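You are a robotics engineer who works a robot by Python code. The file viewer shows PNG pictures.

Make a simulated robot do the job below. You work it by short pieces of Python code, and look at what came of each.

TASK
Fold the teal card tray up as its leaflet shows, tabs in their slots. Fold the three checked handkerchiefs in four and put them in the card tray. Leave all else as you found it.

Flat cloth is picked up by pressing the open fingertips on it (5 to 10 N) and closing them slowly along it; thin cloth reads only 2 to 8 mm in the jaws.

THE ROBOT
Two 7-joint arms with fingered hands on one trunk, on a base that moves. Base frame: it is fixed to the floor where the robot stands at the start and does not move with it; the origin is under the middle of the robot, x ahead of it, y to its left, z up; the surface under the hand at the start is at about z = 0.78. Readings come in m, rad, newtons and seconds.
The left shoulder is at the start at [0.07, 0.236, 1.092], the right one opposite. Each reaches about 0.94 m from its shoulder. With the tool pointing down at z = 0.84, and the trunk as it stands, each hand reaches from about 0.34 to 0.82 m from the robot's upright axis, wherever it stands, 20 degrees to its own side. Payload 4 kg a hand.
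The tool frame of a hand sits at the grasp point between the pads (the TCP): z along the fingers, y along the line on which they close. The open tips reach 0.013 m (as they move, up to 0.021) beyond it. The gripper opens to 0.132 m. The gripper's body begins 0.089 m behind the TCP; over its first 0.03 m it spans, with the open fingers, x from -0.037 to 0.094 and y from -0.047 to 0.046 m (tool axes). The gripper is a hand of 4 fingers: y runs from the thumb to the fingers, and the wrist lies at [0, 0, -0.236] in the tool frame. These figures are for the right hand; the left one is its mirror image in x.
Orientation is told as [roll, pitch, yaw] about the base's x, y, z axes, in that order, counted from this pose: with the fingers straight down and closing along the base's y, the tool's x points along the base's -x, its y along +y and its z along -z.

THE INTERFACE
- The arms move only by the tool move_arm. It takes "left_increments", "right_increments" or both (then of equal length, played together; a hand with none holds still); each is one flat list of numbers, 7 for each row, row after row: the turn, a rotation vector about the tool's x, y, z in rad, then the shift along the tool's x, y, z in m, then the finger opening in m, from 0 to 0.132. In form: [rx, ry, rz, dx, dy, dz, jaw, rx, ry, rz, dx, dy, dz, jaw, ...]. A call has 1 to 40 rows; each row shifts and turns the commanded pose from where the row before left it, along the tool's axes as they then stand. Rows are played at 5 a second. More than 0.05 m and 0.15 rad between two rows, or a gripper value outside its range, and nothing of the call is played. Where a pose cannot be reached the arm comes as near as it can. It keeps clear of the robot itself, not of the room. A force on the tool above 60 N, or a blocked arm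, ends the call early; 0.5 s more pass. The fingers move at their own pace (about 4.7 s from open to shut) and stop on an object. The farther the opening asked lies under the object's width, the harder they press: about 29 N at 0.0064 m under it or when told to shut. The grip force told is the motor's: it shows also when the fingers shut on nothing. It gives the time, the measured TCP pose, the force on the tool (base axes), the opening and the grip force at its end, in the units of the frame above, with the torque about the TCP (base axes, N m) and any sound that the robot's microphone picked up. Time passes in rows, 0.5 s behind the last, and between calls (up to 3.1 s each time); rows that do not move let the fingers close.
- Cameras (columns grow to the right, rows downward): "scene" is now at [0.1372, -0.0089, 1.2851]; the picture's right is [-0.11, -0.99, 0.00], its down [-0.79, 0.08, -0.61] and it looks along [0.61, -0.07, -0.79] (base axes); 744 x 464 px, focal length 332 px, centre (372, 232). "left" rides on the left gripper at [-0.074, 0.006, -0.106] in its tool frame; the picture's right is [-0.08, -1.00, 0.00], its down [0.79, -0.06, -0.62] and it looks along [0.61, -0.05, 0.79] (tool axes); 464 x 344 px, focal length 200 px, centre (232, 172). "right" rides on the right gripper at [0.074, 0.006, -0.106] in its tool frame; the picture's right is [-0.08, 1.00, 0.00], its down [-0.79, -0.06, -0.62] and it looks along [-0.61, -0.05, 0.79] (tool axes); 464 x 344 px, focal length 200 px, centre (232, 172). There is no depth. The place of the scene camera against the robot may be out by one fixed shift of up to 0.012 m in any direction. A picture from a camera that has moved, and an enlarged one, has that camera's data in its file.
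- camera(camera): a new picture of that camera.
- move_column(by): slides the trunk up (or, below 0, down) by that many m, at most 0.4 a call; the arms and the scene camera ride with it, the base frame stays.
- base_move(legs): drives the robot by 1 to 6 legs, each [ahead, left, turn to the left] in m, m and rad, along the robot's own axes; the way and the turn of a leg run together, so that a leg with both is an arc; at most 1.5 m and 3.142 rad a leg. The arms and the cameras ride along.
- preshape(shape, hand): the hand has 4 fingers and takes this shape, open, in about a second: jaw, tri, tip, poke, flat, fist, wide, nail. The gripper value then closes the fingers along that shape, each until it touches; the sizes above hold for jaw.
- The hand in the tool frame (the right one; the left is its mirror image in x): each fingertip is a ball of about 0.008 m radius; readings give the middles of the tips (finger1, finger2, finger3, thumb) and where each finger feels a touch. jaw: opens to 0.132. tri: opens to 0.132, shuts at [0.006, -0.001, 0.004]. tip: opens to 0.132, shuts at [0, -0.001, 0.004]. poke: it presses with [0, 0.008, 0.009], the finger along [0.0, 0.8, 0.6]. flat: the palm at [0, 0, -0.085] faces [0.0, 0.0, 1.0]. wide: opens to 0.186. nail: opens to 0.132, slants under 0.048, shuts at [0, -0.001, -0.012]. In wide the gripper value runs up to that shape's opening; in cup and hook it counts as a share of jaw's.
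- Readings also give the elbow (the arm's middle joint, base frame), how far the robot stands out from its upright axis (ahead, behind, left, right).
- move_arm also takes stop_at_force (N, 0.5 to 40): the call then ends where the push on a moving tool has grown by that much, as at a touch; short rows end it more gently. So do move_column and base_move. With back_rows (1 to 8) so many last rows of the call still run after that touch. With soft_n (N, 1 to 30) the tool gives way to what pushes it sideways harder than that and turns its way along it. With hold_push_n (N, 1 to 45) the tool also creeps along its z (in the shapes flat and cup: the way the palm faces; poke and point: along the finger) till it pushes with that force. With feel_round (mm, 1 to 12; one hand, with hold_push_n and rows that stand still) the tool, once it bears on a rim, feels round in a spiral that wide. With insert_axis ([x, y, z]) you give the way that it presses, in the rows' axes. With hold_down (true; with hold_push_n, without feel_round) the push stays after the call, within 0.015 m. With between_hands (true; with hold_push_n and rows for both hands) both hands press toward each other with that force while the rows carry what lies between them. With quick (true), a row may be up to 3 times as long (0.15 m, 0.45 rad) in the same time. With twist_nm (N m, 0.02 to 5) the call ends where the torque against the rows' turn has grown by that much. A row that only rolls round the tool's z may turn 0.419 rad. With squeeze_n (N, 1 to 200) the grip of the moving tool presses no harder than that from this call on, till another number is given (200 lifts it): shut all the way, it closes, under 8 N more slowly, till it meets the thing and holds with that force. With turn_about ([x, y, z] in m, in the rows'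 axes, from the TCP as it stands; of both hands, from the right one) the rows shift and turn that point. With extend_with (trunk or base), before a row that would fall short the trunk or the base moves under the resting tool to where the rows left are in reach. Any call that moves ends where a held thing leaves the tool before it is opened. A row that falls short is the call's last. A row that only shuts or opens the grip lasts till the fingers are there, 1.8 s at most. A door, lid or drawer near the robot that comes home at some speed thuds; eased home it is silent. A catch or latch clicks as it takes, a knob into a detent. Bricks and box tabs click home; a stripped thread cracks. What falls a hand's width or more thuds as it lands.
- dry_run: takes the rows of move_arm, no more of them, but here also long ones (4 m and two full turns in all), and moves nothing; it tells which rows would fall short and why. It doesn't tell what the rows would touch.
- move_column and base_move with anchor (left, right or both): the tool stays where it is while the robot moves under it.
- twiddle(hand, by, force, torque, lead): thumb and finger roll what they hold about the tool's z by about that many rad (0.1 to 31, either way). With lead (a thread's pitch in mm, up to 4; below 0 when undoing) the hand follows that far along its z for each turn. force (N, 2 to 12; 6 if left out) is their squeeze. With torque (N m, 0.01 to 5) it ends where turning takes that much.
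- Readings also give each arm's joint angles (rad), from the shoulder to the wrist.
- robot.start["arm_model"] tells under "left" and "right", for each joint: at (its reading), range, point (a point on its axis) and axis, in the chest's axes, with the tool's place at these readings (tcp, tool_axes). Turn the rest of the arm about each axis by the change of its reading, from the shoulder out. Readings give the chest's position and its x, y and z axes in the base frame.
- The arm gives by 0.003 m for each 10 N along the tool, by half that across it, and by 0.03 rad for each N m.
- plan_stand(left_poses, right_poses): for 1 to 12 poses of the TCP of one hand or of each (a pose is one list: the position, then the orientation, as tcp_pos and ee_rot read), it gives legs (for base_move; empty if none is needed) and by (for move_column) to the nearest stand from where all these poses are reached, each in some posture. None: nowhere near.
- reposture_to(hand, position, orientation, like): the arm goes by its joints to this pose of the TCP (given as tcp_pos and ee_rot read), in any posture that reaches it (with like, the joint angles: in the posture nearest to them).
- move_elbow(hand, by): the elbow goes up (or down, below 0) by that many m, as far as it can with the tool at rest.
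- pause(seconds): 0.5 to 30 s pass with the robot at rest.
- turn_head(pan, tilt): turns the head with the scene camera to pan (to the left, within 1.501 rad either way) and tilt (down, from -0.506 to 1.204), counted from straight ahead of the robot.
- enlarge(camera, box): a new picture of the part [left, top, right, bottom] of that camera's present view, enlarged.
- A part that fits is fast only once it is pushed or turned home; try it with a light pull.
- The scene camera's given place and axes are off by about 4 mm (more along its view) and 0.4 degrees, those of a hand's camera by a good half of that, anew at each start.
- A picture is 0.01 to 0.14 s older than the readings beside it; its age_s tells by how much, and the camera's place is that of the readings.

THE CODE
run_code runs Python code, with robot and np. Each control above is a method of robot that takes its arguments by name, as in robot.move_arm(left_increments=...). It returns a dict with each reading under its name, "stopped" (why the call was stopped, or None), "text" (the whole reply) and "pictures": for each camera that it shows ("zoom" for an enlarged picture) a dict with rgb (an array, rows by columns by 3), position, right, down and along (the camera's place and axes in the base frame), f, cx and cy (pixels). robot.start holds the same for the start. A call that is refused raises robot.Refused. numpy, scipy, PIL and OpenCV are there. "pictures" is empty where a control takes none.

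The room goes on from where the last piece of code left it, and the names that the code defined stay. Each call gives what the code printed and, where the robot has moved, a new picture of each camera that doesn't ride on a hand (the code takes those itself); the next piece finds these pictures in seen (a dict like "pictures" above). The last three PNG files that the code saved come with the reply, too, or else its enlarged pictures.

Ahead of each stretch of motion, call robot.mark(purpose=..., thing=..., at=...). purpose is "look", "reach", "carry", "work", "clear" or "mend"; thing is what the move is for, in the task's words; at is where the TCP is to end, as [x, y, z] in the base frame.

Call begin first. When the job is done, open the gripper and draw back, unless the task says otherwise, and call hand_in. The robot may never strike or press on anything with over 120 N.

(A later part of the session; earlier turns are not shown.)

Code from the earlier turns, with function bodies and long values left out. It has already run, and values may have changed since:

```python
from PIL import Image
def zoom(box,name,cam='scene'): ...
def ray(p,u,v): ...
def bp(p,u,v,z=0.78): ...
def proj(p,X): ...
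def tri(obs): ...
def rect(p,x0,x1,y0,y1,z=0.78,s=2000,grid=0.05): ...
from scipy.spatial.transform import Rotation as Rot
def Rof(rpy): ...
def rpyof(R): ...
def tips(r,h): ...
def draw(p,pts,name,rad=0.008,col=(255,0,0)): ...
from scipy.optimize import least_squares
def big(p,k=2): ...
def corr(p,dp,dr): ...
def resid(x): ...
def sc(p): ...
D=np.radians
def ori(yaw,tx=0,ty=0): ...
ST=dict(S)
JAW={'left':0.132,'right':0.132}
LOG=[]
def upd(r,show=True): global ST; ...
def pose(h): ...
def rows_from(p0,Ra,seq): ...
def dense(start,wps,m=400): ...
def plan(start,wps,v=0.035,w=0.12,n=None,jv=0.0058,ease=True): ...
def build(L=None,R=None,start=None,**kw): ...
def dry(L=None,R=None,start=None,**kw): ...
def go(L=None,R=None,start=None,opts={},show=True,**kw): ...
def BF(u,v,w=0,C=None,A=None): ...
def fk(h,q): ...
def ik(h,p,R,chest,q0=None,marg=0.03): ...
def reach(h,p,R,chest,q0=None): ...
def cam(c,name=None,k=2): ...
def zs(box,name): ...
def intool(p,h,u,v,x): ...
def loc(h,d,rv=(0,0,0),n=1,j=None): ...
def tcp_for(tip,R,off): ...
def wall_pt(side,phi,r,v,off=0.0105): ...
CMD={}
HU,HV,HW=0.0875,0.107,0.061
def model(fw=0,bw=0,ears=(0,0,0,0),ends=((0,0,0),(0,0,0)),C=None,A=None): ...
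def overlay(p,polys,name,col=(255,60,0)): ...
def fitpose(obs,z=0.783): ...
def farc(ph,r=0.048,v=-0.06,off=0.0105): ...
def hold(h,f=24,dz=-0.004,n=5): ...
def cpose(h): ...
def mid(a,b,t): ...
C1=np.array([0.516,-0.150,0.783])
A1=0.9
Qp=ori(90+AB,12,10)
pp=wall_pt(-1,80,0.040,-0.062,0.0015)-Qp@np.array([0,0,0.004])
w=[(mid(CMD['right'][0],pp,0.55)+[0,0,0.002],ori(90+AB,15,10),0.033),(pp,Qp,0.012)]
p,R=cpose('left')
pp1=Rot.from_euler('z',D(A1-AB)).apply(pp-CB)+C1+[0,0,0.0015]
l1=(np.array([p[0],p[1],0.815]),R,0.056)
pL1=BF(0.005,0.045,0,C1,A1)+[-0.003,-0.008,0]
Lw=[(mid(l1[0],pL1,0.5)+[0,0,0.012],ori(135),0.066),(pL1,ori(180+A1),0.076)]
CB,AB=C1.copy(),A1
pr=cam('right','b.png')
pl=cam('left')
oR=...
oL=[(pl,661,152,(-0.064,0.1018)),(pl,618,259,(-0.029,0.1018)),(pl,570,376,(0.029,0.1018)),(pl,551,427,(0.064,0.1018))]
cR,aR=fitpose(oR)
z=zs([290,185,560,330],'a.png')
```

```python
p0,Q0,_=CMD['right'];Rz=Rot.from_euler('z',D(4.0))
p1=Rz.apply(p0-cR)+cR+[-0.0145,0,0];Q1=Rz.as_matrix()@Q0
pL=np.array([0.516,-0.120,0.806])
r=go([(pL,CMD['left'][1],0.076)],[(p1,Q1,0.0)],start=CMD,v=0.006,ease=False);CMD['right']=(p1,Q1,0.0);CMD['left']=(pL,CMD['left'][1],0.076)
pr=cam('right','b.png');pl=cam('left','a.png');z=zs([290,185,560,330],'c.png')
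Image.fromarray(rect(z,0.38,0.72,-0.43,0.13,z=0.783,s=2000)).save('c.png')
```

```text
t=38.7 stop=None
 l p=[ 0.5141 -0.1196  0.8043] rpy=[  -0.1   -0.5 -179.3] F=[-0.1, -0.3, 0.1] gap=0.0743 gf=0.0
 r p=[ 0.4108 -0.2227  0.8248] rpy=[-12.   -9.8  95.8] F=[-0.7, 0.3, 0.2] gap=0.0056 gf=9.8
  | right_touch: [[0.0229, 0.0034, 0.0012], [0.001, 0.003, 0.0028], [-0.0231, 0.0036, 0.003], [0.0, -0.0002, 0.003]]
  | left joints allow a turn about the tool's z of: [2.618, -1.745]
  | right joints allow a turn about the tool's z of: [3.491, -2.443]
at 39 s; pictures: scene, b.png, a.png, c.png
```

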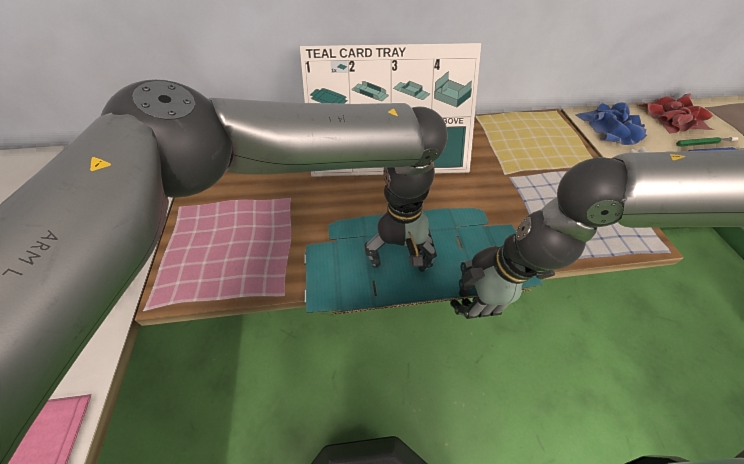

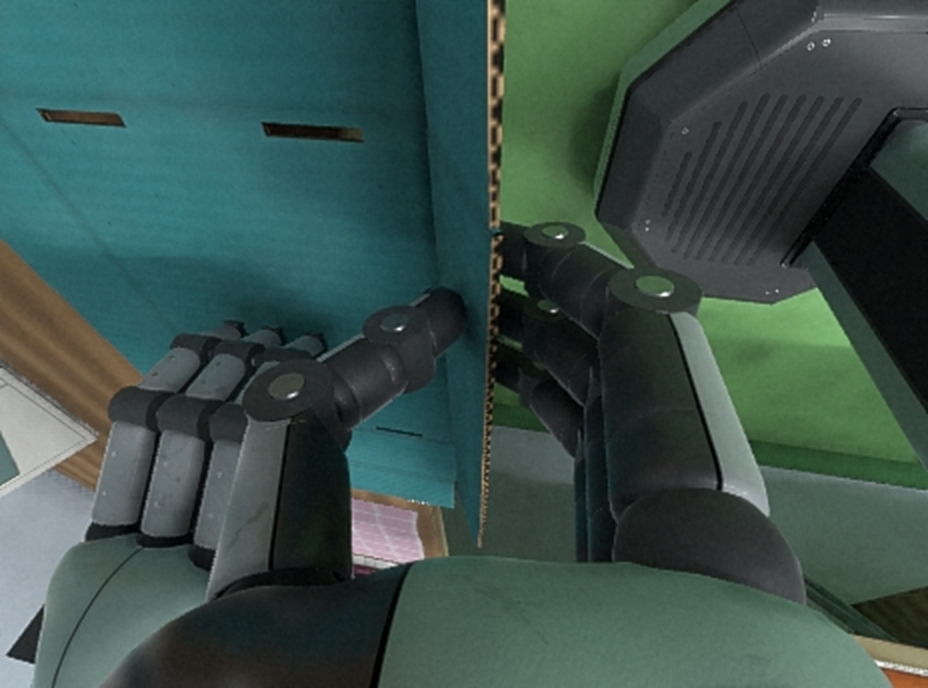

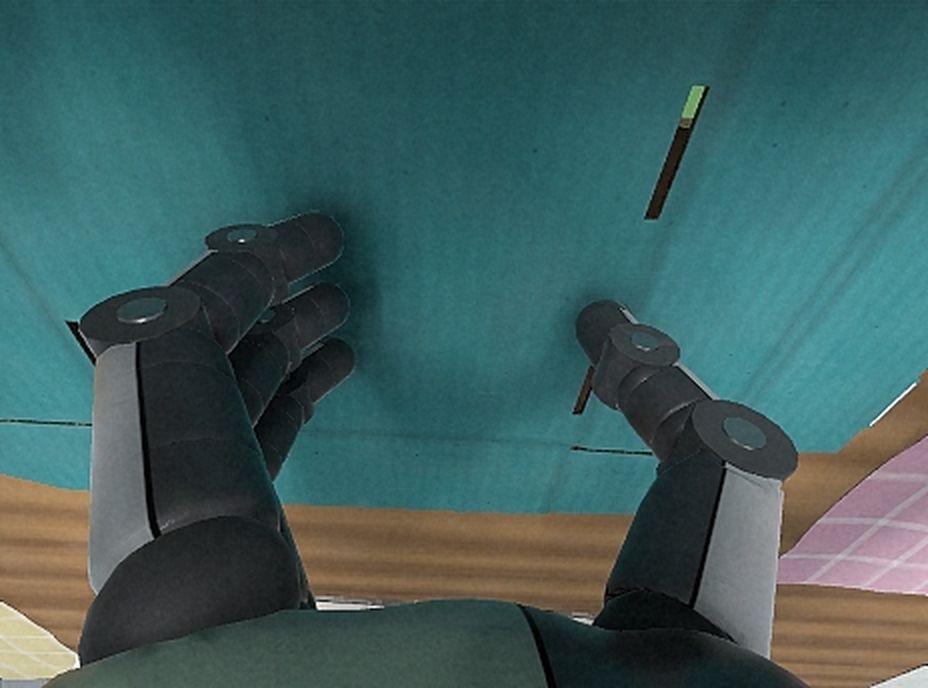

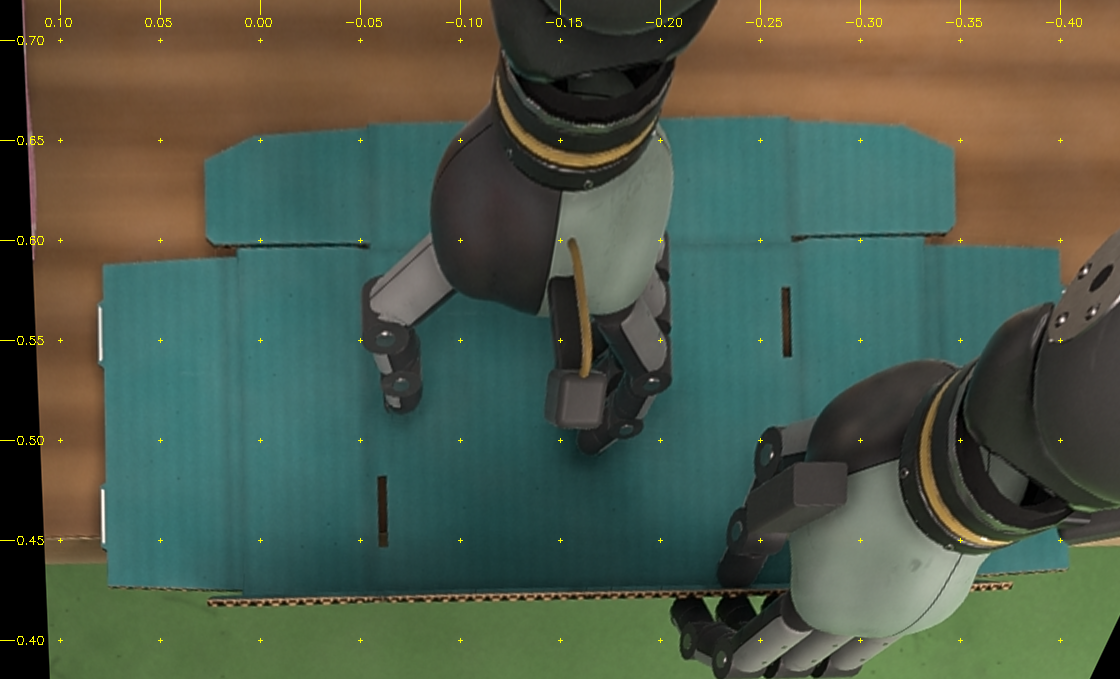

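```python
oR=[(pr,362,135,(-0.064,-0.1018)),(pr,264,129,(-0.029,-0.1018)),(pr,123,120,(0.029,-0.1018)),(pr,40,115,(0.064,-0.1018))]
oL=[(pl,702,86,(-0.064,0.1018)),(pl,651,218,(-0.029,0.1018)),(pl,578,413,(0.064,0.1018))]
cL,aL=fitpose(oL);cR,aR=fitpose(oR)
CB,AB=cR.copy(),0.9
r=hold('left',24,dz=-0.008)
def FTj(g): return np.array([0,0.008+g/2,0.005])
def THj(g): return np.array([0,-0.009-g/2,0.004])
def farc(ph,g=0.035,r=0.046,v=-0.062,off=0.0105,tx=15):
    Q=ori(90+AB+2.5,tx,13);return (tcp_for(wall_pt(-1,ph,r,v,off),Q,FTj(g)),Q,g)
w=[farc(70,0.015,0.042,tx=12),farc(88,0.028),farc(105),farc(122),farc(140)]
robot.mark(purpose='work',thing='front wall of the teal card tray',at=[float(v) for v in w[-1][0]])
r=go(R=w,start={'right':(*CMD['right'][:2],0.004)},v=0.008,ease=False);CMD['right']=w[-1]
pr=cam('right');pl=cam('left');overlay(pr,model(fw=140),'b.png');overlay(pl,model(fw=140,C=cL),'a.png')
```

```text
fit [ 0.5116 -0.1642  0.1668] res mm [ 0.6 -0.1 -0.7  0.2  0.  -0.1]
fit [ 0.5162 -0.1586  0.4152] res mm [ 0.2  0.  -0.6 -0.   0.9  0.  -0.6 -0. ]
t=40.4 stop=None
 l p=[ 0.5141 -0.1206  0.7984] rpy=[   0.5   -0.2 -179.4] F=[-4.1, 2.1, 25.1] gap=0.0753 gf=0.0
 r p=[ 0.41   -0.2228  0.8239] rpy=[-12.1  -9.8  95.9] F=[0.2, -1.5, -4.2] gap=0.0033 gf=9.9
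  | left_touch: [-, [0.0012, 0.0457, 0.0134], [0.0237, 0.0457, 0.0136], [0.0022, -0.0524, 0.0134]]
  | right_touch: [[0.0232, 0.0033, 0.003], [-0.0003, 0.0029, 0.0031], [-0.023, 0.002, 0.0043], [-0.0001, -0.0009, 0.0039]]
  | left joints allow a turn about the tool's z of: [2.443, -1.745]
t=43.1 stop=None
 l p=[ 0.5151 -0.1209  0.7986] rpy=[   0.8    0.1 -178.9] F=[0.0, 0.6, 24.8] gap=0.0779 gf=1.1
 r p=[ 0.4771 -0.2235  0.8328] rpy=[-14.9 -12.   94.6] F=[-10.8, -0.7, 7.0] gap=0.0386 gf=0.1
  | left_touch: [[-0.0233, 0.0475, 0.0144], [0.0006, 0.0492, 0.0139], [0.0227, 0.0487, 0.0144], [-0.0013, -0.0541, 0.0129]]
  | right_touch: [[0.027, 0.0349, 0.0158], [0.005, 0.0252, 0.014], -, -]
  | right joints allow a turn about the tool's z of: [3.665, -2.443]
at 43 s; pictures: scene, b.png, a.png
```

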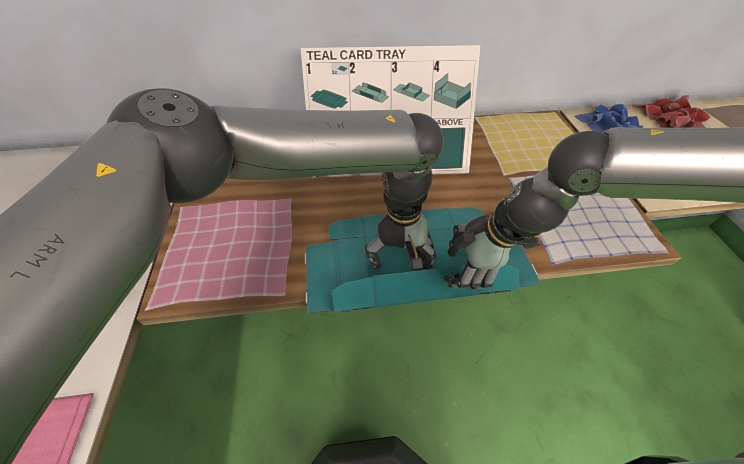

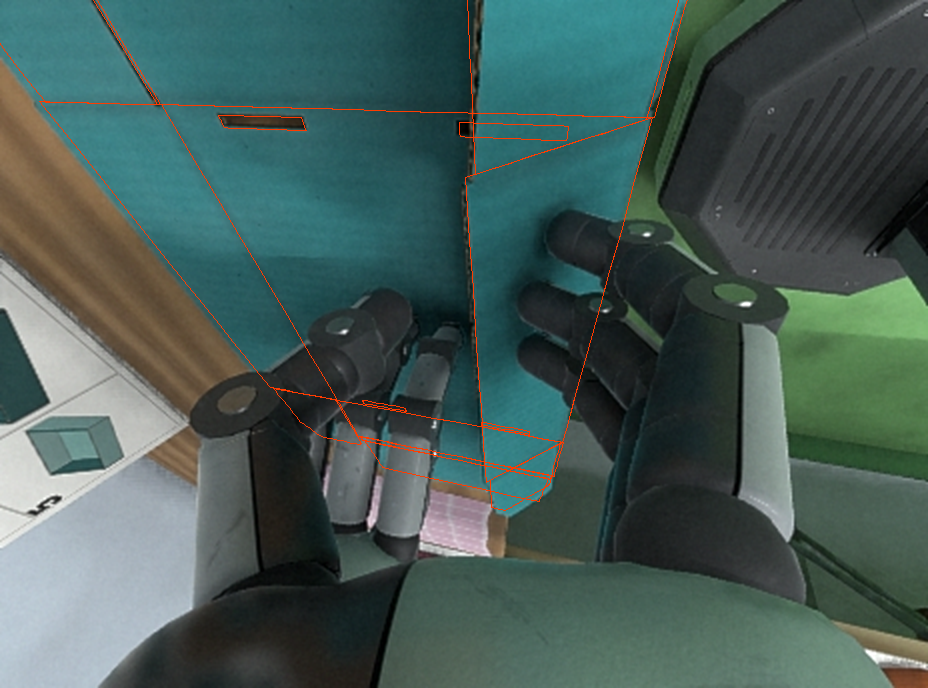

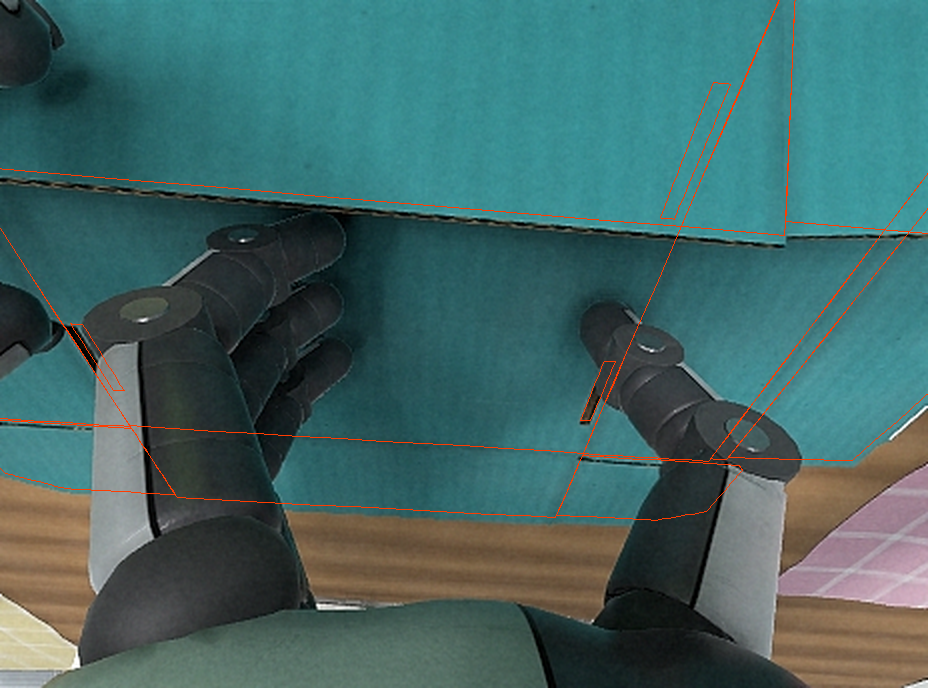

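```python
up=(BF(-0.05,-0.085,0.095),ori(90+AB,5,13),0.046)
robot.mark(purpose='clear',thing='front wall of the teal card tray',at=[float(v) for v in up[0]])
w=[farc(120,r=0.048),farc(100,r=0.05),farc(84,0.04,r=0.056),(BF(-0.082,-0.07,0.082),ori(90+AB,10,13),0.044),up]
r=go(R=w,start={'right':CMD['right']},v=0.016);CMD['right']=w[-1]
pr=cam('right');pl=cam('left');overlay(pr,model(fw=90),'b.png');overlay(pl,model(fw=90,C=cL),'a.png')
z=zs([290,185,560,330],'c.png');overlay(z,model(fw=90,C=np.array([0.512,-0.161,0.783])),'c.png')
```

```text
t=46.0 stop=None
 l p=[ 0.5158 -0.1217  0.7979] rpy=[   0.7    0.1 -179. ] F=[-0.2, -0.8, 23.7] gap=0.0704 gf=0.4
 r p=[ 0.4678 -0.2455  0.8773] rpy=[ -5.2 -13.3  91.6] F=[-0.6, 0.3, 0.1] gap=0.0459 gf=0.0
  | left_touch: [[-0.0231, 0.0456, 0.0142], [-0.0007, 0.0453, 0.0138], [0.0227, 0.0476, 0.0142], [-0.0008, -0.0493, 0.0123]]
  | right joints allow a turn about the tool's z of: [3.491, -2.443]
at 46 s; pictures: scene, b.png, a.png, c.png
```

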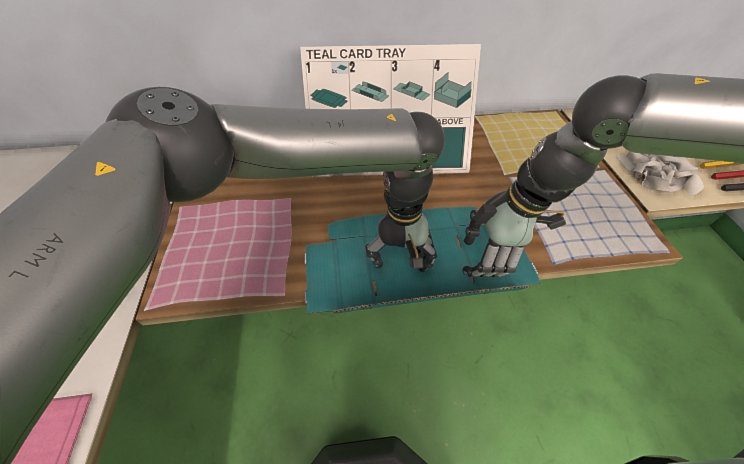

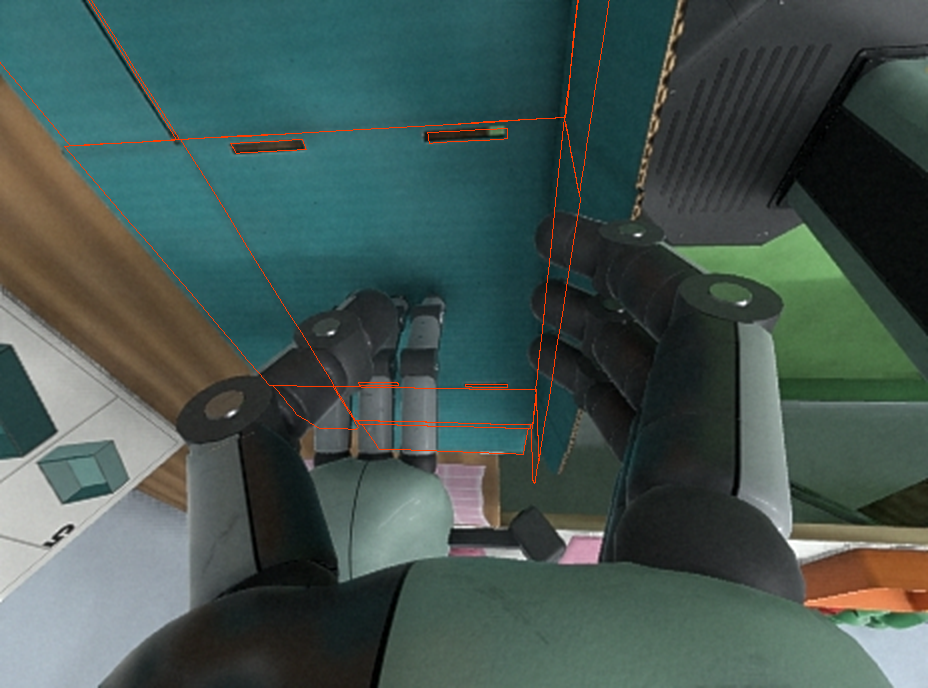

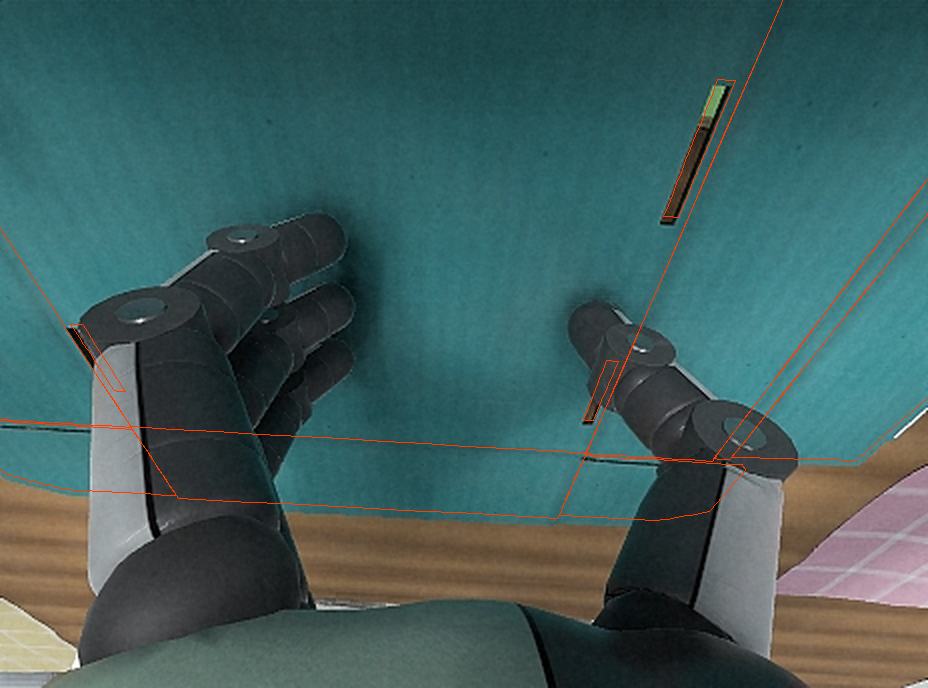

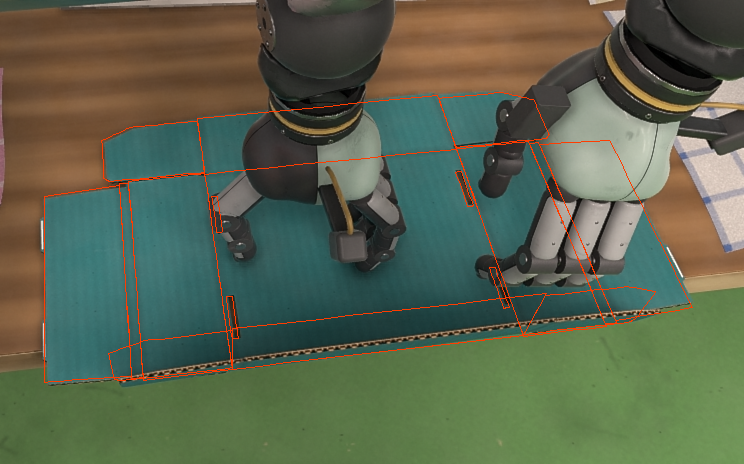

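```python
def dist_line(p,A,B,uv):
    a,b=proj(p,A),proj(p,B);t=(b-a)/np.linalg.norm(b-a);d=np.array(uv)-a;return t[0]*d[1]-t[1]*d[0]
for ph in range(60,90,3):
    M=model(fw=ph);M2=model(fw=ph,C=np.array([0.512,-0.161,0.783]))
    print(ph,round(dist_line(pr,M['F'][2],M['F'][3],(637,215)),1),round(dist_line(z,M2['F'][2],M2['F'][3],(380,349)),1))
for l in LOG[-12:]: print(l['time'],l['right_force'],l['right_torque'])
```

```text
60 -23.5 -11.6
63 -17.5 -6.6
66 -10.9 -1.6
69 -3.7 3.4
72 4.0 8.4
75 12.1 13.3
78 20.7 18.1
81 29.7 22.9
84 39.1 27.5
87 48.7 32.1
23.1 [-1.7, 0.1, 0.5] [-0.03, -0.01, -0.04]
24.4 [-0.6, -0.1, 0.2] [-0.04, -0.07, -0.02]
25.7 [-1.0, 0.0, 0.2] [-0.04, -0.1, -0.03]
27.6 [-3.8, 0.5, 4.8] [-0.1, 0.1, -0.07]
30.2 [-2.5, -0.1, 0.5] [-0.01, -0.04, 0.03]
31.7 [-3.5, 0.4, 2.7] [-0.01, -0.06, 0.04]
33.3 [-0.7, 0.1, 0.2] [-0.04, -0.13, 0.0]
37.6 [-0.3, 0.1, -0.1] [-0.05, -0.08, -0.01]
38.7 [-0.7, 0.3, 0.2] [-0.11, -0.1, -0.05]
40.4 [0.2, -1.5, -4.2] [-0.06, -0.15, -0.04]
43.1 [-10.8, -0.7, 7.0] [-0.22, 0.38, -0.25]
46.0 [-0.6, 0.3, 0.1] [-0.07, -0.1, -0.04]
at 46 s; pictures: none, as the robot has not moved
```

```python
tg=BF(0.135,-0.05,0.035)
robot.mark(purpose='reach',thing='back wall of the teal card tray',at=[float(v) for v in tg])
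r=upd(robot.preshape(shape='nail',hand='right'));JAW['right']=0.132;print(r['right_fingertips'])
Qn=ori(90+AB,-12,12)
w=[(BF(0.07,-0.075,0.085),ori(90+AB,-4,13),0.08),(tg,Qn,0.04)]
dry(None,w)
r=go(R=w,start={'right':(*CMD['right'][:2],0.132)},v=0.02);CMD['right']=w[-1];print(r['right_fingertips'])
pr=cam('right');pl=cam('left');overlay(pr,model(fw=70),'b.png');overlay(pl,model(fw=70,C=cL),'a.png')
```

```text
t=46.9 stop=None
 l p=[ 0.5158 -0.1217  0.7979] rpy=[   0.7    0.1 -179. ] F=[0.0, -0.9, 23.6] gap=0.0704 gf=0.9
 r p=[ 0.4679 -0.2456  0.8772] rpy=[ -5.2 -13.3  91.6] F=[-0.7, 0.2, 0.3] gap=0.1305 gf=0.1
  | left_touch: [[-0.0239, 0.0459, 0.0142], [-0.0002, 0.0448, 0.0142], [0.0227, 0.0486, 0.0147], [0.0, -0.0488, 0.0131]]
[[0.0226, 0.0981, -0.0086], [0.0002, 0.0733, 0.0049], [-0.023, 0.0987, -0.0089], [-0.0007, -0.0734, 0.004]]
18 rows: every row is in reach
right fingertips at the last pose, as now bent (base frame): [[0.557, -0.235, 0.841], [0.579, -0.209, 0.828], [0.557, -0.19, 0.851], [0.723, -0.204, 0.799]]
t=51.5 stop=None
 l p=[ 0.5158 -0.1217  0.7979] rpy=[   0.7    0.1 -179.1] F=[-0.2, -0.5, 23.6] gap=0.0704 gf=0.3
 r p=[ 0.6527 -0.2074  0.8171] rpy=[ 11.9 -12.2  89.5] F=[-0.8, 0.5, -0.3] gap=0.0405 gf=0.0
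  | left_touch: [[-0.023, 0.0459, 0.0142], [0.0005, 0.0453, 0.0136], [0.0233, 0.0475, 0.0135], [-0.0009, -0.0487, 0.0131]]
  | right joints allow a turn about the tool's z of: [4.363, -2.269]
[[0.0236, 0.1012, -0.0107], [-0.0003, 0.029, -0.0111], [-0.0231, 0.1025, -0.012], [-0.0001, -0.0295, -0.012]]
at 52 s; pictures: scene, b.png, a.png
```

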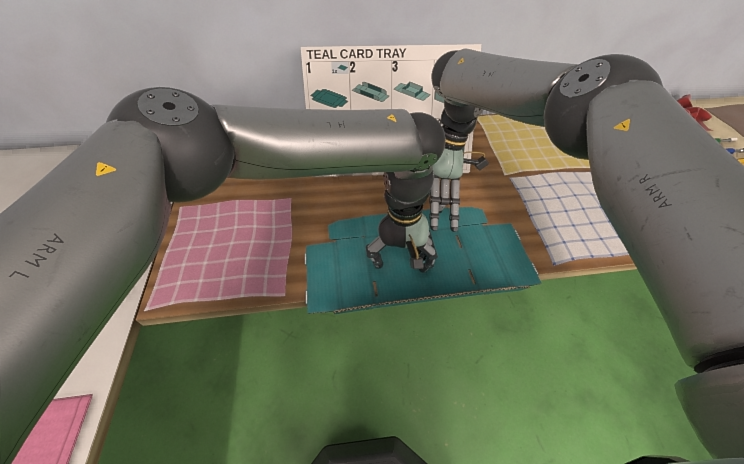

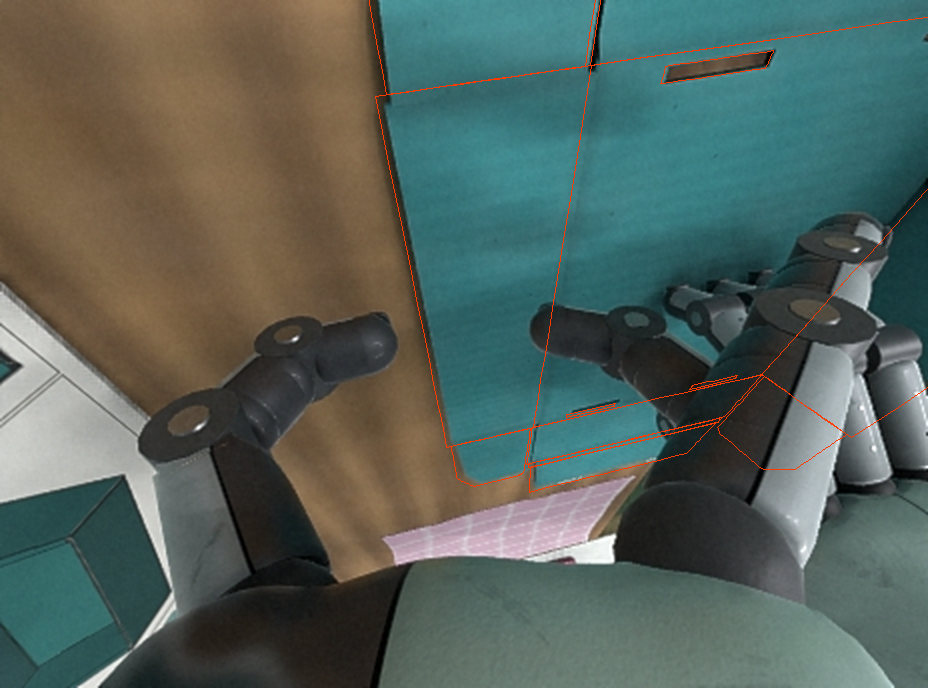

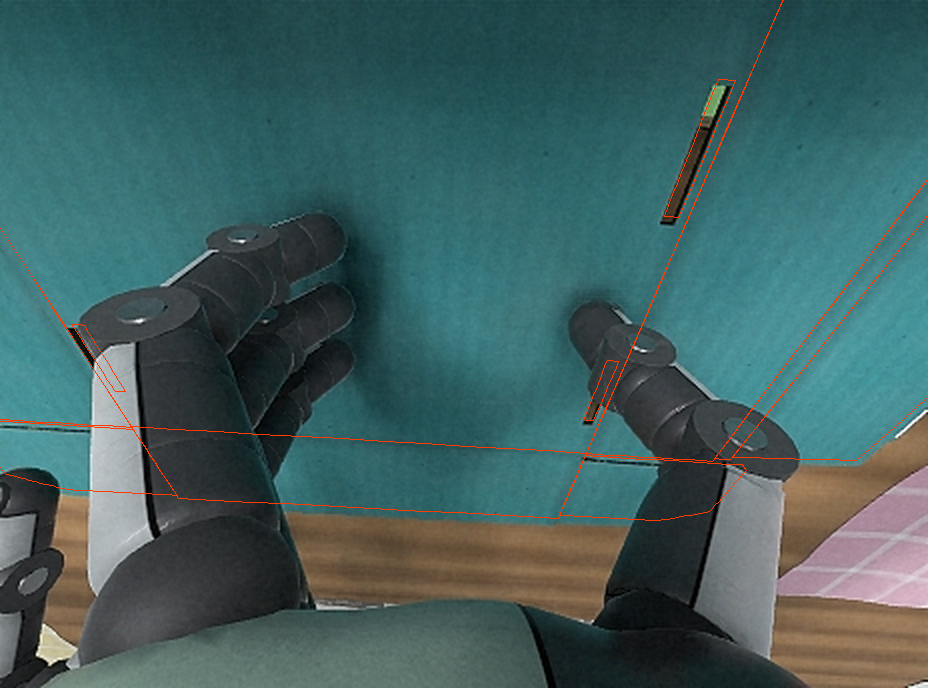

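```python
zz=zoom([130,130,230,205],'a.png','right')
zl=zoom([0,215,110,300],'b.png','left')
print('thumb PIP',intool(pr,'right',189,420,0.011),'DIP',intool(pr,'right',288,335,0.010),'tip',intool(pr,'right',370,342,0.0))
print(tips(ST,'right'),tips(ST,'left'))
print(bp(pr,420,310,0.780),bp(pr,425,310,0.783),BF(HU+HW,-0.05))
```

```text
thumb PIP [ 0.011  -0.0594 -0.0473] DIP [ 0.01   -0.0485 -0.0158] tip [ 0.     -0.0287 -0.0082]
[[ 0.5556 -0.2362  0.8428]
 [ 0.6266 -0.2104  0.8336]
 [ 0.555  -0.1909  0.8541]
 [ 0.684  -0.2088  0.8226]] [[ 0.4936 -0.1664  0.7943]
 [ 0.5165 -0.1661  0.7943]
 [ 0.5392 -0.1677  0.7934]
 [ 0.5149 -0.0772  0.7945]]
[ 0.6646 -0.1791  0.78  ] [ 0.6626 -0.1816  0.783 ] [ 0.6654 -0.2063  0.783 ]
at 52 s; pictures: a.png, b.png
```

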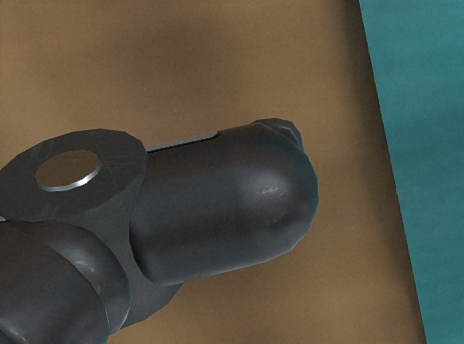

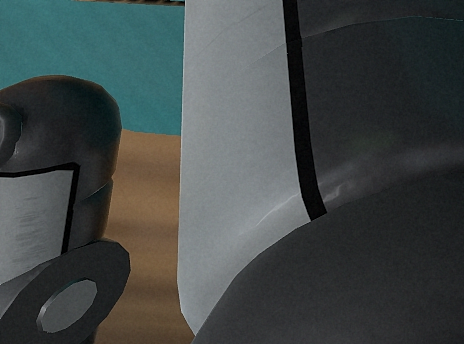

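```python
oL=[(pl,720,85,(-0.064,0.1018)),(pl,667,224,(-0.029,0.1018)),(pl,587,424,(0.064,0.1018)),(pl,73,328,(0.029,-0.1018))]
cL,aL=fitpose(oL,0.7847)
print('table edge L',bp(pl,710,118,0.7817))
cR2,aR2=fitpose([(pr,667,73,(0.064,-0.1018)),(pr,771,59,(0.029,-0.1018)),(pr,570,414,(0.064,0.1018)),(pr,617,405,(0.029,0.1018))])
print(ST['left_fingertips'])
QLt=ori(180+AB,21,0)
NF=np.array([-0.023,0.046,0.005])
print(QLt@NF)
tipL=BF(-0.0735,-0.003,0,cL,aL);tipL[2]=0.7847+0.009+0.003
pLt=tipL-QLt@NF
TN=np.array([0,-0.0325,-0.012])
Qn=ori(108+AB,-12,12)
def thumb_at(u,w,v=-0.045,Q=None):
    Q=Qn if Q is None else Q
    return (BF(u,v,w)-Q@TN,Q,0.046)
dry([(pose('left')[0]+[0,0,0.015],pose('left')[1],0.076),(pLt,QLt,0.076)],[thumb_at(0.162,0.038),thumb_at(0.128,0.026),thumb_at(0.075,0.045)])
```

```text
fit [ 0.5125 -0.1656  0.8493] res mm [-0.1  0.9 -0.7  0.1  0.3 -0.2  0.5 -0.8]
table edge L [ 0.4546 -0.0631  0.7817]
fit [ 0.5148 -0.1595  1.2063] res mm [ 0.2 -0.1 -0.5 -0.7  0.2  1.8  0.1 -1.1]
[[-0.0229, 0.0443, 0.0041], [0.0, 0.0444, 0.0041], [0.0227, 0.0463, 0.0051], [-0.0002, -0.0445, 0.0029]]
[-0.019  -0.0464 -0.0127]
8 rows: every row is in reach
left fingertips at the last pose, as now bent (base frame): [[0.437, -0.165, 0.786], [0.459, -0.165, 0.794], [0.48, -0.166, 0.802], [0.457, -0.077, 0.797]]
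right fingertips at the last pose, as now bent (base frame): [[0.473, -0.269, 0.839], [0.535, -0.223, 0.835], [0.458, -0.228, 0.852], [0.589, -0.204, 0.828]]
at 52 s; pictures: scene
```

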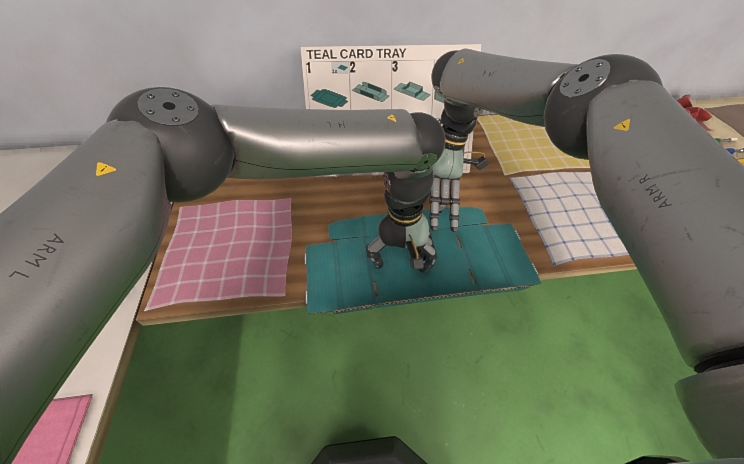

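```python
CB,AB=cR2.copy(),1.0
TN=np.array([0,-0.0315,-0.012])
def thumb_at(u,w,v=-0.045,Q=None):
    Q=Qn if Q is None else Q
    return (BF(u,v,w)-Q@TN,Q,0.044)
p,R=cpose('left');pm=pose('left')[0]
Lw=[(pm+[-0.003,0,0.010],ori(180+AB,2),0.076),(mid(pm,pLt,0.6)+[0,0,0.012],ori(180+AB,14),0.076),(pLt+[0,0,0.001],QLt,0.076)]
Rw=[thumb_at(0.162,0.039)]
robot.mark(purpose='work',thing='teal card tray: tip its back wall up',at=[float(v) for v in pLt])
r=go(Lw,Rw,start={'left':(p,R,0.076),'right':CMD['right']},v=0.014,w=0.07);CMD['right']=Rw[-1];CMD['left']=Lw[-1]
print(tips(ST,'left'))
r=upd(robot.move_arm(left_increments=loc('left',[0,0,-0.005],n=3)+loc('left',[0,0,0],n=7),hold_push_n=5,hold_down=True));print(tips(ST,'left'))
pr=cam('right','b.png');pl=cam('left','a.png')
```

```text
t=54.3 stop=None
 l p=[ 0.4566 -0.1206  0.8112] rpy=[   0.2   20.8 -179.1] F=[-0.1, -0.5, 0.1] gap=0.0757 gf=0.0
 r p=[ 0.6462 -0.2113  0.8131] rpy=[  7.7 -15.4 107.8] F=[-0.5, 0.5, 0.4] gap=0.0418 gf=0.0
  | left joints allow a turn about the tool's z of: [2.269, -1.047]
  | right joints allow a turn about the tool's z of: [4.538, -1.92]
[[ 0.4372 -0.1658  0.7984]
 [ 0.4588 -0.1667  0.8061]
 [ 0.4807 -0.1652  0.8156]
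 [ 0.458  -0.0738  0.8074]]
t=56.6 stop=None
 l p=[ 0.4574 -0.1212  0.8029] rpy=[   0.6   20.6 -179.1] F=[-0.4, -0.4, 2.8] gap=0.0762 gf=0.0
 r p=[ 0.646  -0.2113  0.813 ] rpy=[  7.7 -15.4 107.8] F=[-0.8, 0.4, 0.5] gap=0.0419 gf=0.0
  | left_touch: [[-0.0276, 0.0479, 0.0139], -, -, -]
  | left joints allow a turn about the tool's z of: [2.269, -1.222]
[[ 0.4385 -0.1683  0.7903]
 [ 0.4595 -0.1673  0.7982]
 [ 0.4813 -0.1659  0.8076]
 [ 0.4589 -0.0744  0.7987]]
at 57 s; pictures: scene, b.png, a.png
```

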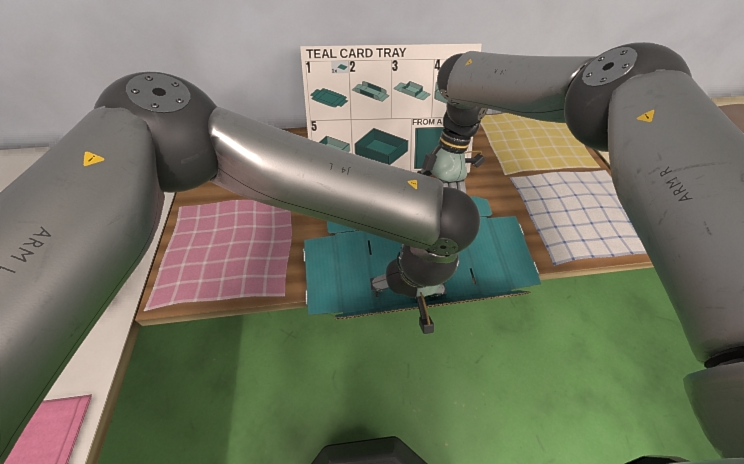

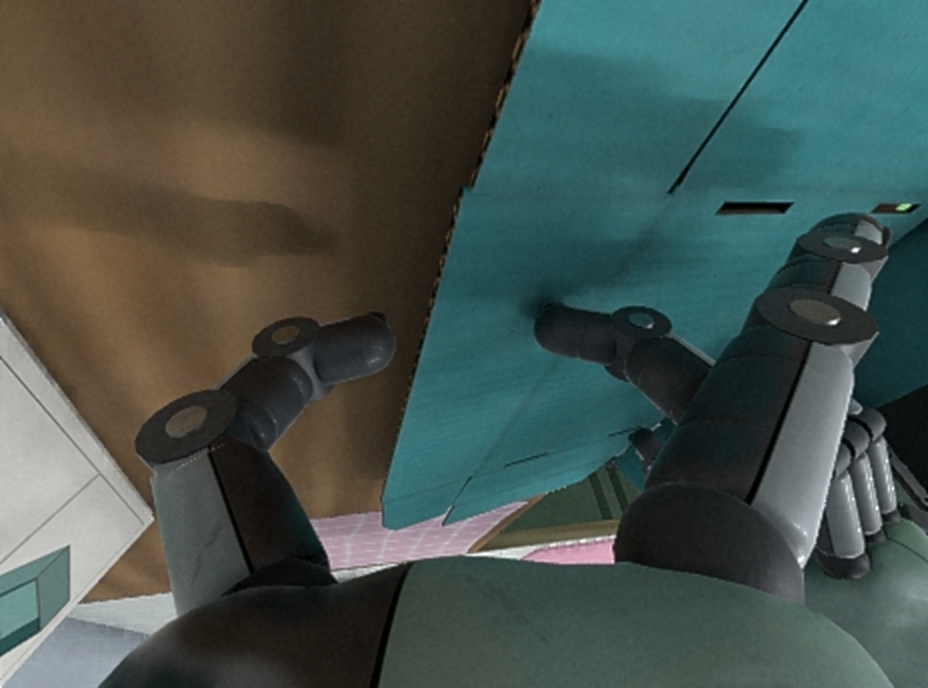

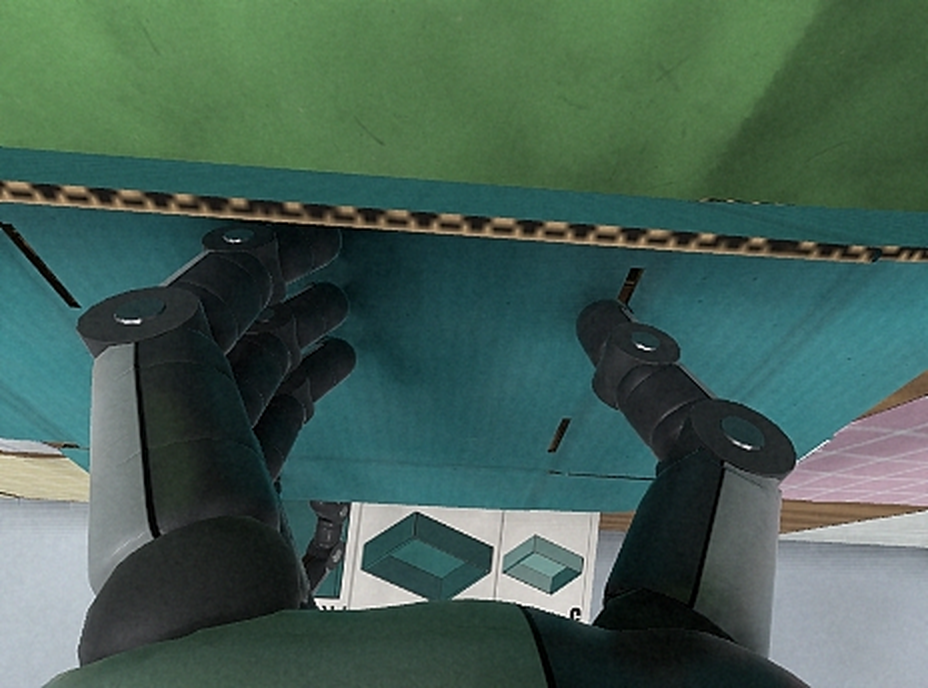

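```python
UE=-0.0565
def tilted(u,v,th,s=0,sv=0,da=0):
    a=D(th);x=u-UE+s+v*D(-da);return BF(UE+x*np.cos(a)-0.003*np.sin(a),v+sv,x*np.sin(a)+0.003*np.cos(a)-0.003)
ob=[((0.1485,-0.107),(463,188)),((0.0875,-0.107),(670,192)),((0.064,-0.1018),(721,209)),((0.029,-0.1018),(788,208)),((-0.029,-0.1018),(877,209)),((0.064,0.1018),(505,464)),((0.029,0.1018),(547,454))]
s=least_squares(lambda x:np.concatenate([proj(pr,tilted(*b,*x))-uv for b,uv in ob]),[14,0,0,0]);print(s.x,s.fun.round(0))
print('edge',tilted(0.1485,-0.045,*s.x),'thumb',tips(ST,'right')[3],'finger',tips(ST,'right')[1])
```

```text
[11.04   -0.001   0.0013  1.1993] [-2. -6.  4.  1. -2.  2.  1.  5.  1.  6.  1.  5.  1.  3.]
edge [ 0.6597 -0.2007  0.8222] thumb [ 0.6776 -0.2034  0.8199] finger [ 0.62   -0.2234  0.828 ]
at 57 s; pictures: none, as the robot has not moved
```

```python
TN=np.array([0,-0.030,-0.012])
Qa=ori(93+AB,-15,14)
Rw=[thumb_at(0.160,0.038,Q=Qa)]
dry(None,Rw)
r=go(None,Rw,start={'right':CMD['right']},v=0.014,w=0.07);CMD['right']=Rw[-1]
r=upd(robot.move_arm(left_increments=loc('left',[0,0,-0.001],n=2)+loc('left',[0,0,0],n=4),hold_push_n=5.5,hold_down=True));print(tips(ST,'left'),tips(ST,'right'))
pr=cam('right','b.png')
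```

```text
5 rows: every row is in reach
right fingertips at the last pose, as now bent (base frame): [[0.549, -0.237, 0.846], [0.617, -0.207, 0.835], [0.546, -0.193, 0.859], [0.676, -0.202, 0.821]]
t=58.4 stop=None
 l p=[ 0.4573 -0.1215  0.8024] rpy=[   0.3   20.5 -179.2] F=[-0.9, -0.8, 3.6] gap=0.0763 gf=0.1
 r p=[ 0.6439 -0.2041  0.8157] rpy=[ 14.3 -14.9  92. ] F=[-0.7, 0.1, 0.1] gap=0.0420 gf=0.0
  | left_touch: [[-0.0278, 0.0478, 0.0136], -, -, -]
  | right joints allow a turn about the tool's z of: [1.047, -2.094]
t=60.0 stop=None
 l p=[ 0.4573 -0.1219  0.8023] rpy=[   0.5   20.5 -179.2] F=[-1.1, -0.6, 4.5] gap=0.0763 gf=0.1
 r p=[ 0.644  -0.2035  0.8159] rpy=[ 14.3 -14.9  92.1] F=[-0.9, 0.1, 0.3] gap=0.0422 gf=0.0
  | left_touch: [[-0.0279, 0.0483, 0.0142], -, -, -]
  | right_touch: [-, [0.0054, 0.0255, -0.0023], -, -]
  | left joints allow a turn about the tool's z of: [2.094, -1.222]
[[ 0.4383 -0.1689  0.7896]
 [ 0.4593 -0.168   0.7975]
 [ 0.4812 -0.1666  0.8069]
 [ 0.4588 -0.0751  0.7982]] [[ 0.5498 -0.2388  0.844 ]
 [ 0.6177 -0.2088  0.834 ]
 [ 0.5473 -0.1942  0.8576]
 [ 0.6771 -0.2034  0.8192]]
at 60 s; pictures: scene, b.png
```

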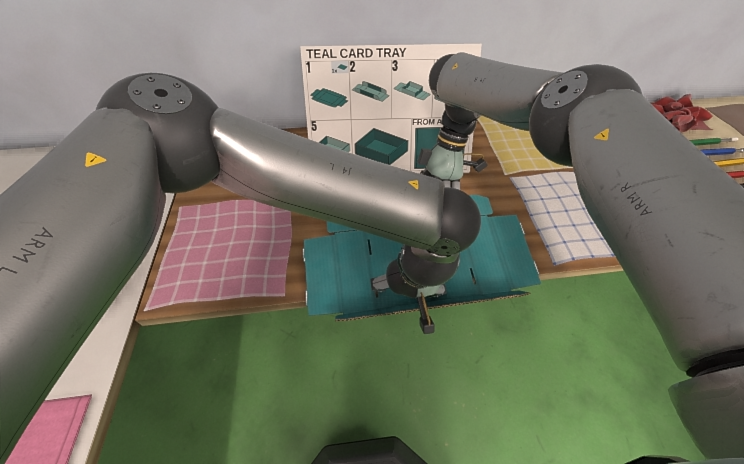

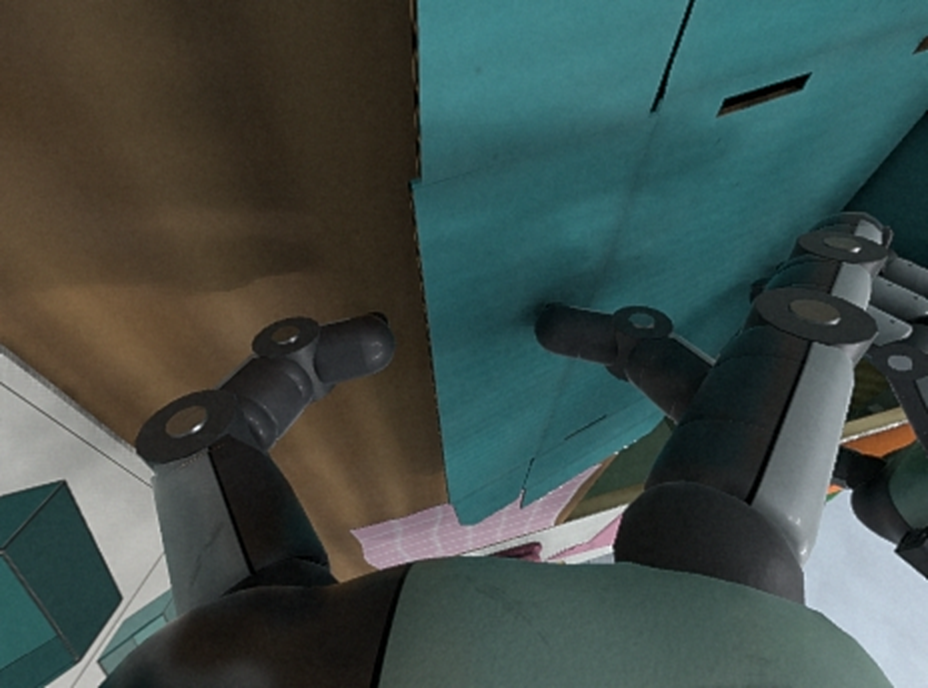

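```python
ob=[((0.1485,-0.107),(414,183)),((0.0875,-0.107),(655,111)),((0.064,-0.1018),(721,107)),((0.029,-0.1018),(807,80)),((0.064,0.1018),(566,438)),((0.029,0.1018),(606,416))]
s=least_squares(lambda x:np.concatenate([proj(pr,tilted(*b,*x))-uv for b,uv in ob]),[14,0,0,0]);print(s.x,s.fun.round(0),tilted(0.1485,-0.045,*s.x))
Rw=[thumb_at(0.145,0.0345,Q=Qa),thumb_at(0.128,0.030,Q=Qa)]
robot.mark(purpose='reach',thing='back wall of the teal card tray',at=[float(v) for v in Rw[-1][0]])
r=go(None,Rw,start={'right':CMD['right']},v=0.007,ease=False,opts=dict(stop_at_force=4));CMD['right']=Rw[-1]
pr=cam('right','b.png')
```

```text
[13.2816 -0.0029  0.0018  1.4605] [-4. -7.  5. -2.  0.  6.  1.  8.  1.  4.  2.  3.] [ 0.6562 -0.2003  0.8296]
t=61.9 stop=None
 l p=[ 0.4571 -0.122   0.8021] rpy=[   0.4   20.4 -179.2] F=[-1.8, -0.7, 4.7] gap=0.0761 gf=0.0
 r p=[ 0.6112 -0.2042  0.8088] rpy=[ 14.2 -14.9  92. ] F=[-0.7, 0.5, 0.4] gap=0.0425 gf=0.1
  | left_touch: [[-0.0289, 0.0466, 0.014], -, -, -]
  | right_touch: [-, [0.005, 0.0263, -0.0031], -, -]
  | right joints allow a turn about the tool's z of: [4.189, -2.269]
at 62 s; pictures: scene, b.png
```

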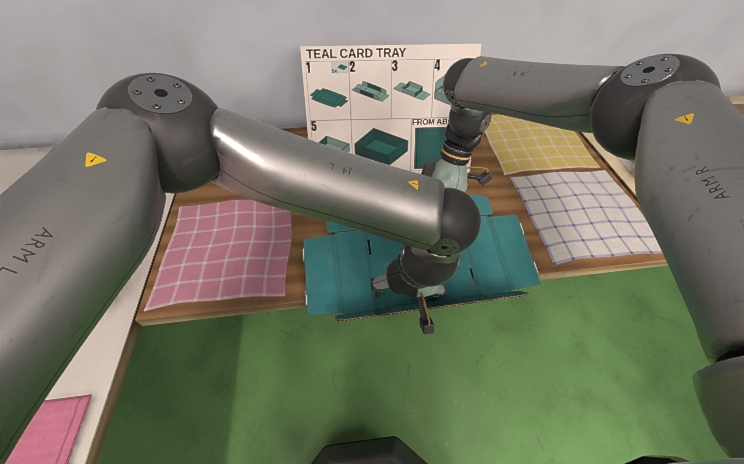

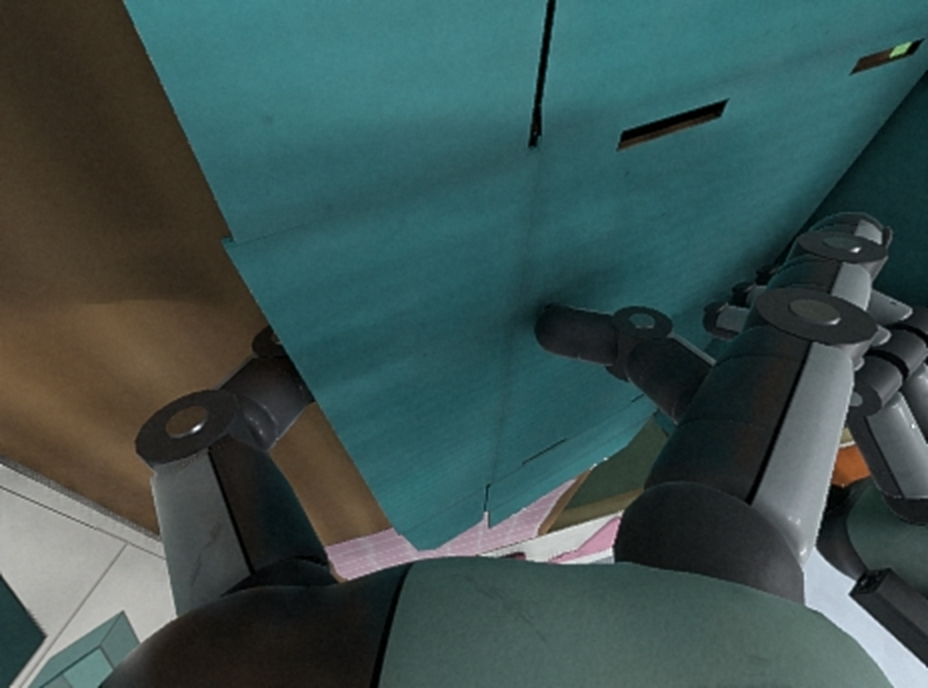

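```python
p,R=cpose('left');pm=pose('left')[0]
QL=ori(180+AB,0,0)
pH=BF(0.0,0.058,0,cL,aL);pH[2]=0.801
Lw=[(pm+[0.002,0.001,0.016],ori(180+AB,19),0.072),(pH+[-0.012,0,0.026],ori(180+AB,6),0.056),(pH+[0,0,0.018],QL,0.052)]
robot.mark(purpose='work',thing='back wall of the teal card tray',at=[float(v) for v in pH])
r=go(Lw,None,start={'left':(p,R,0.076)},v=0.016,w=0.08);CMD['left']=Lw[-1]
Lw=[(pH-[0,0,0.002],QL,0.052)];Rw=[thumb_at(0.1265,0.021,Q=Qa)]
r=go(Lw,Rw,start=CMD,v=0.005,ease=False,show=False);CMD['right']=Rw[-1]
r=hold('left',24,dz=-0.004)
pr=cam('right');pl=cam('left');overlay(pr,model(fw=70,bw=42),'b.png');overlay(pl,model(fw=70,bw=42,C=cL),'a.png')
```

```text
t=64.0 stop=None
 l p=[ 0.5113 -0.1068  0.8196] rpy=[  -0.2    0.4 -178.7] F=[-0.4, -0.4, 0.3] gap=0.0519 gf=0.1
 r p=[ 0.6116 -0.204   0.8085] rpy=[ 14.2 -14.9  92.1] F=[-0.7, 0.7, -0.2] gap=0.0426 gf=0.1
  | left joints allow a turn about the tool's z of: [2.967, -1.571]
t=67.1 stop=None
 l p=[ 0.5126 -0.108   0.7987] rpy=[   0.4    0.6 -178.8] F=[-1.3, 0.9, 23.2] gap=0.0514 gf=0.1
 r p=[ 0.6083 -0.2044  0.7968] rpy=[ 14.7 -15.   91.9] F=[-0.6, -0.1, -7.6] gap=0.0421 gf=0.0
  | left_touch: [[-0.0259, 0.0354, 0.0142], [-0.0027, 0.0341, 0.0136], [0.0216, 0.033, 0.0145], [-0.0031, -0.0388, 0.0138]]
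  | right_touch: [-, -, -, [-0.002, -0.0253, -0.017]]
  | left joints allow a turn about the tool's z of: [2.793, -1.745]
at 67 s; pictures: scene, b.png, a.png
```

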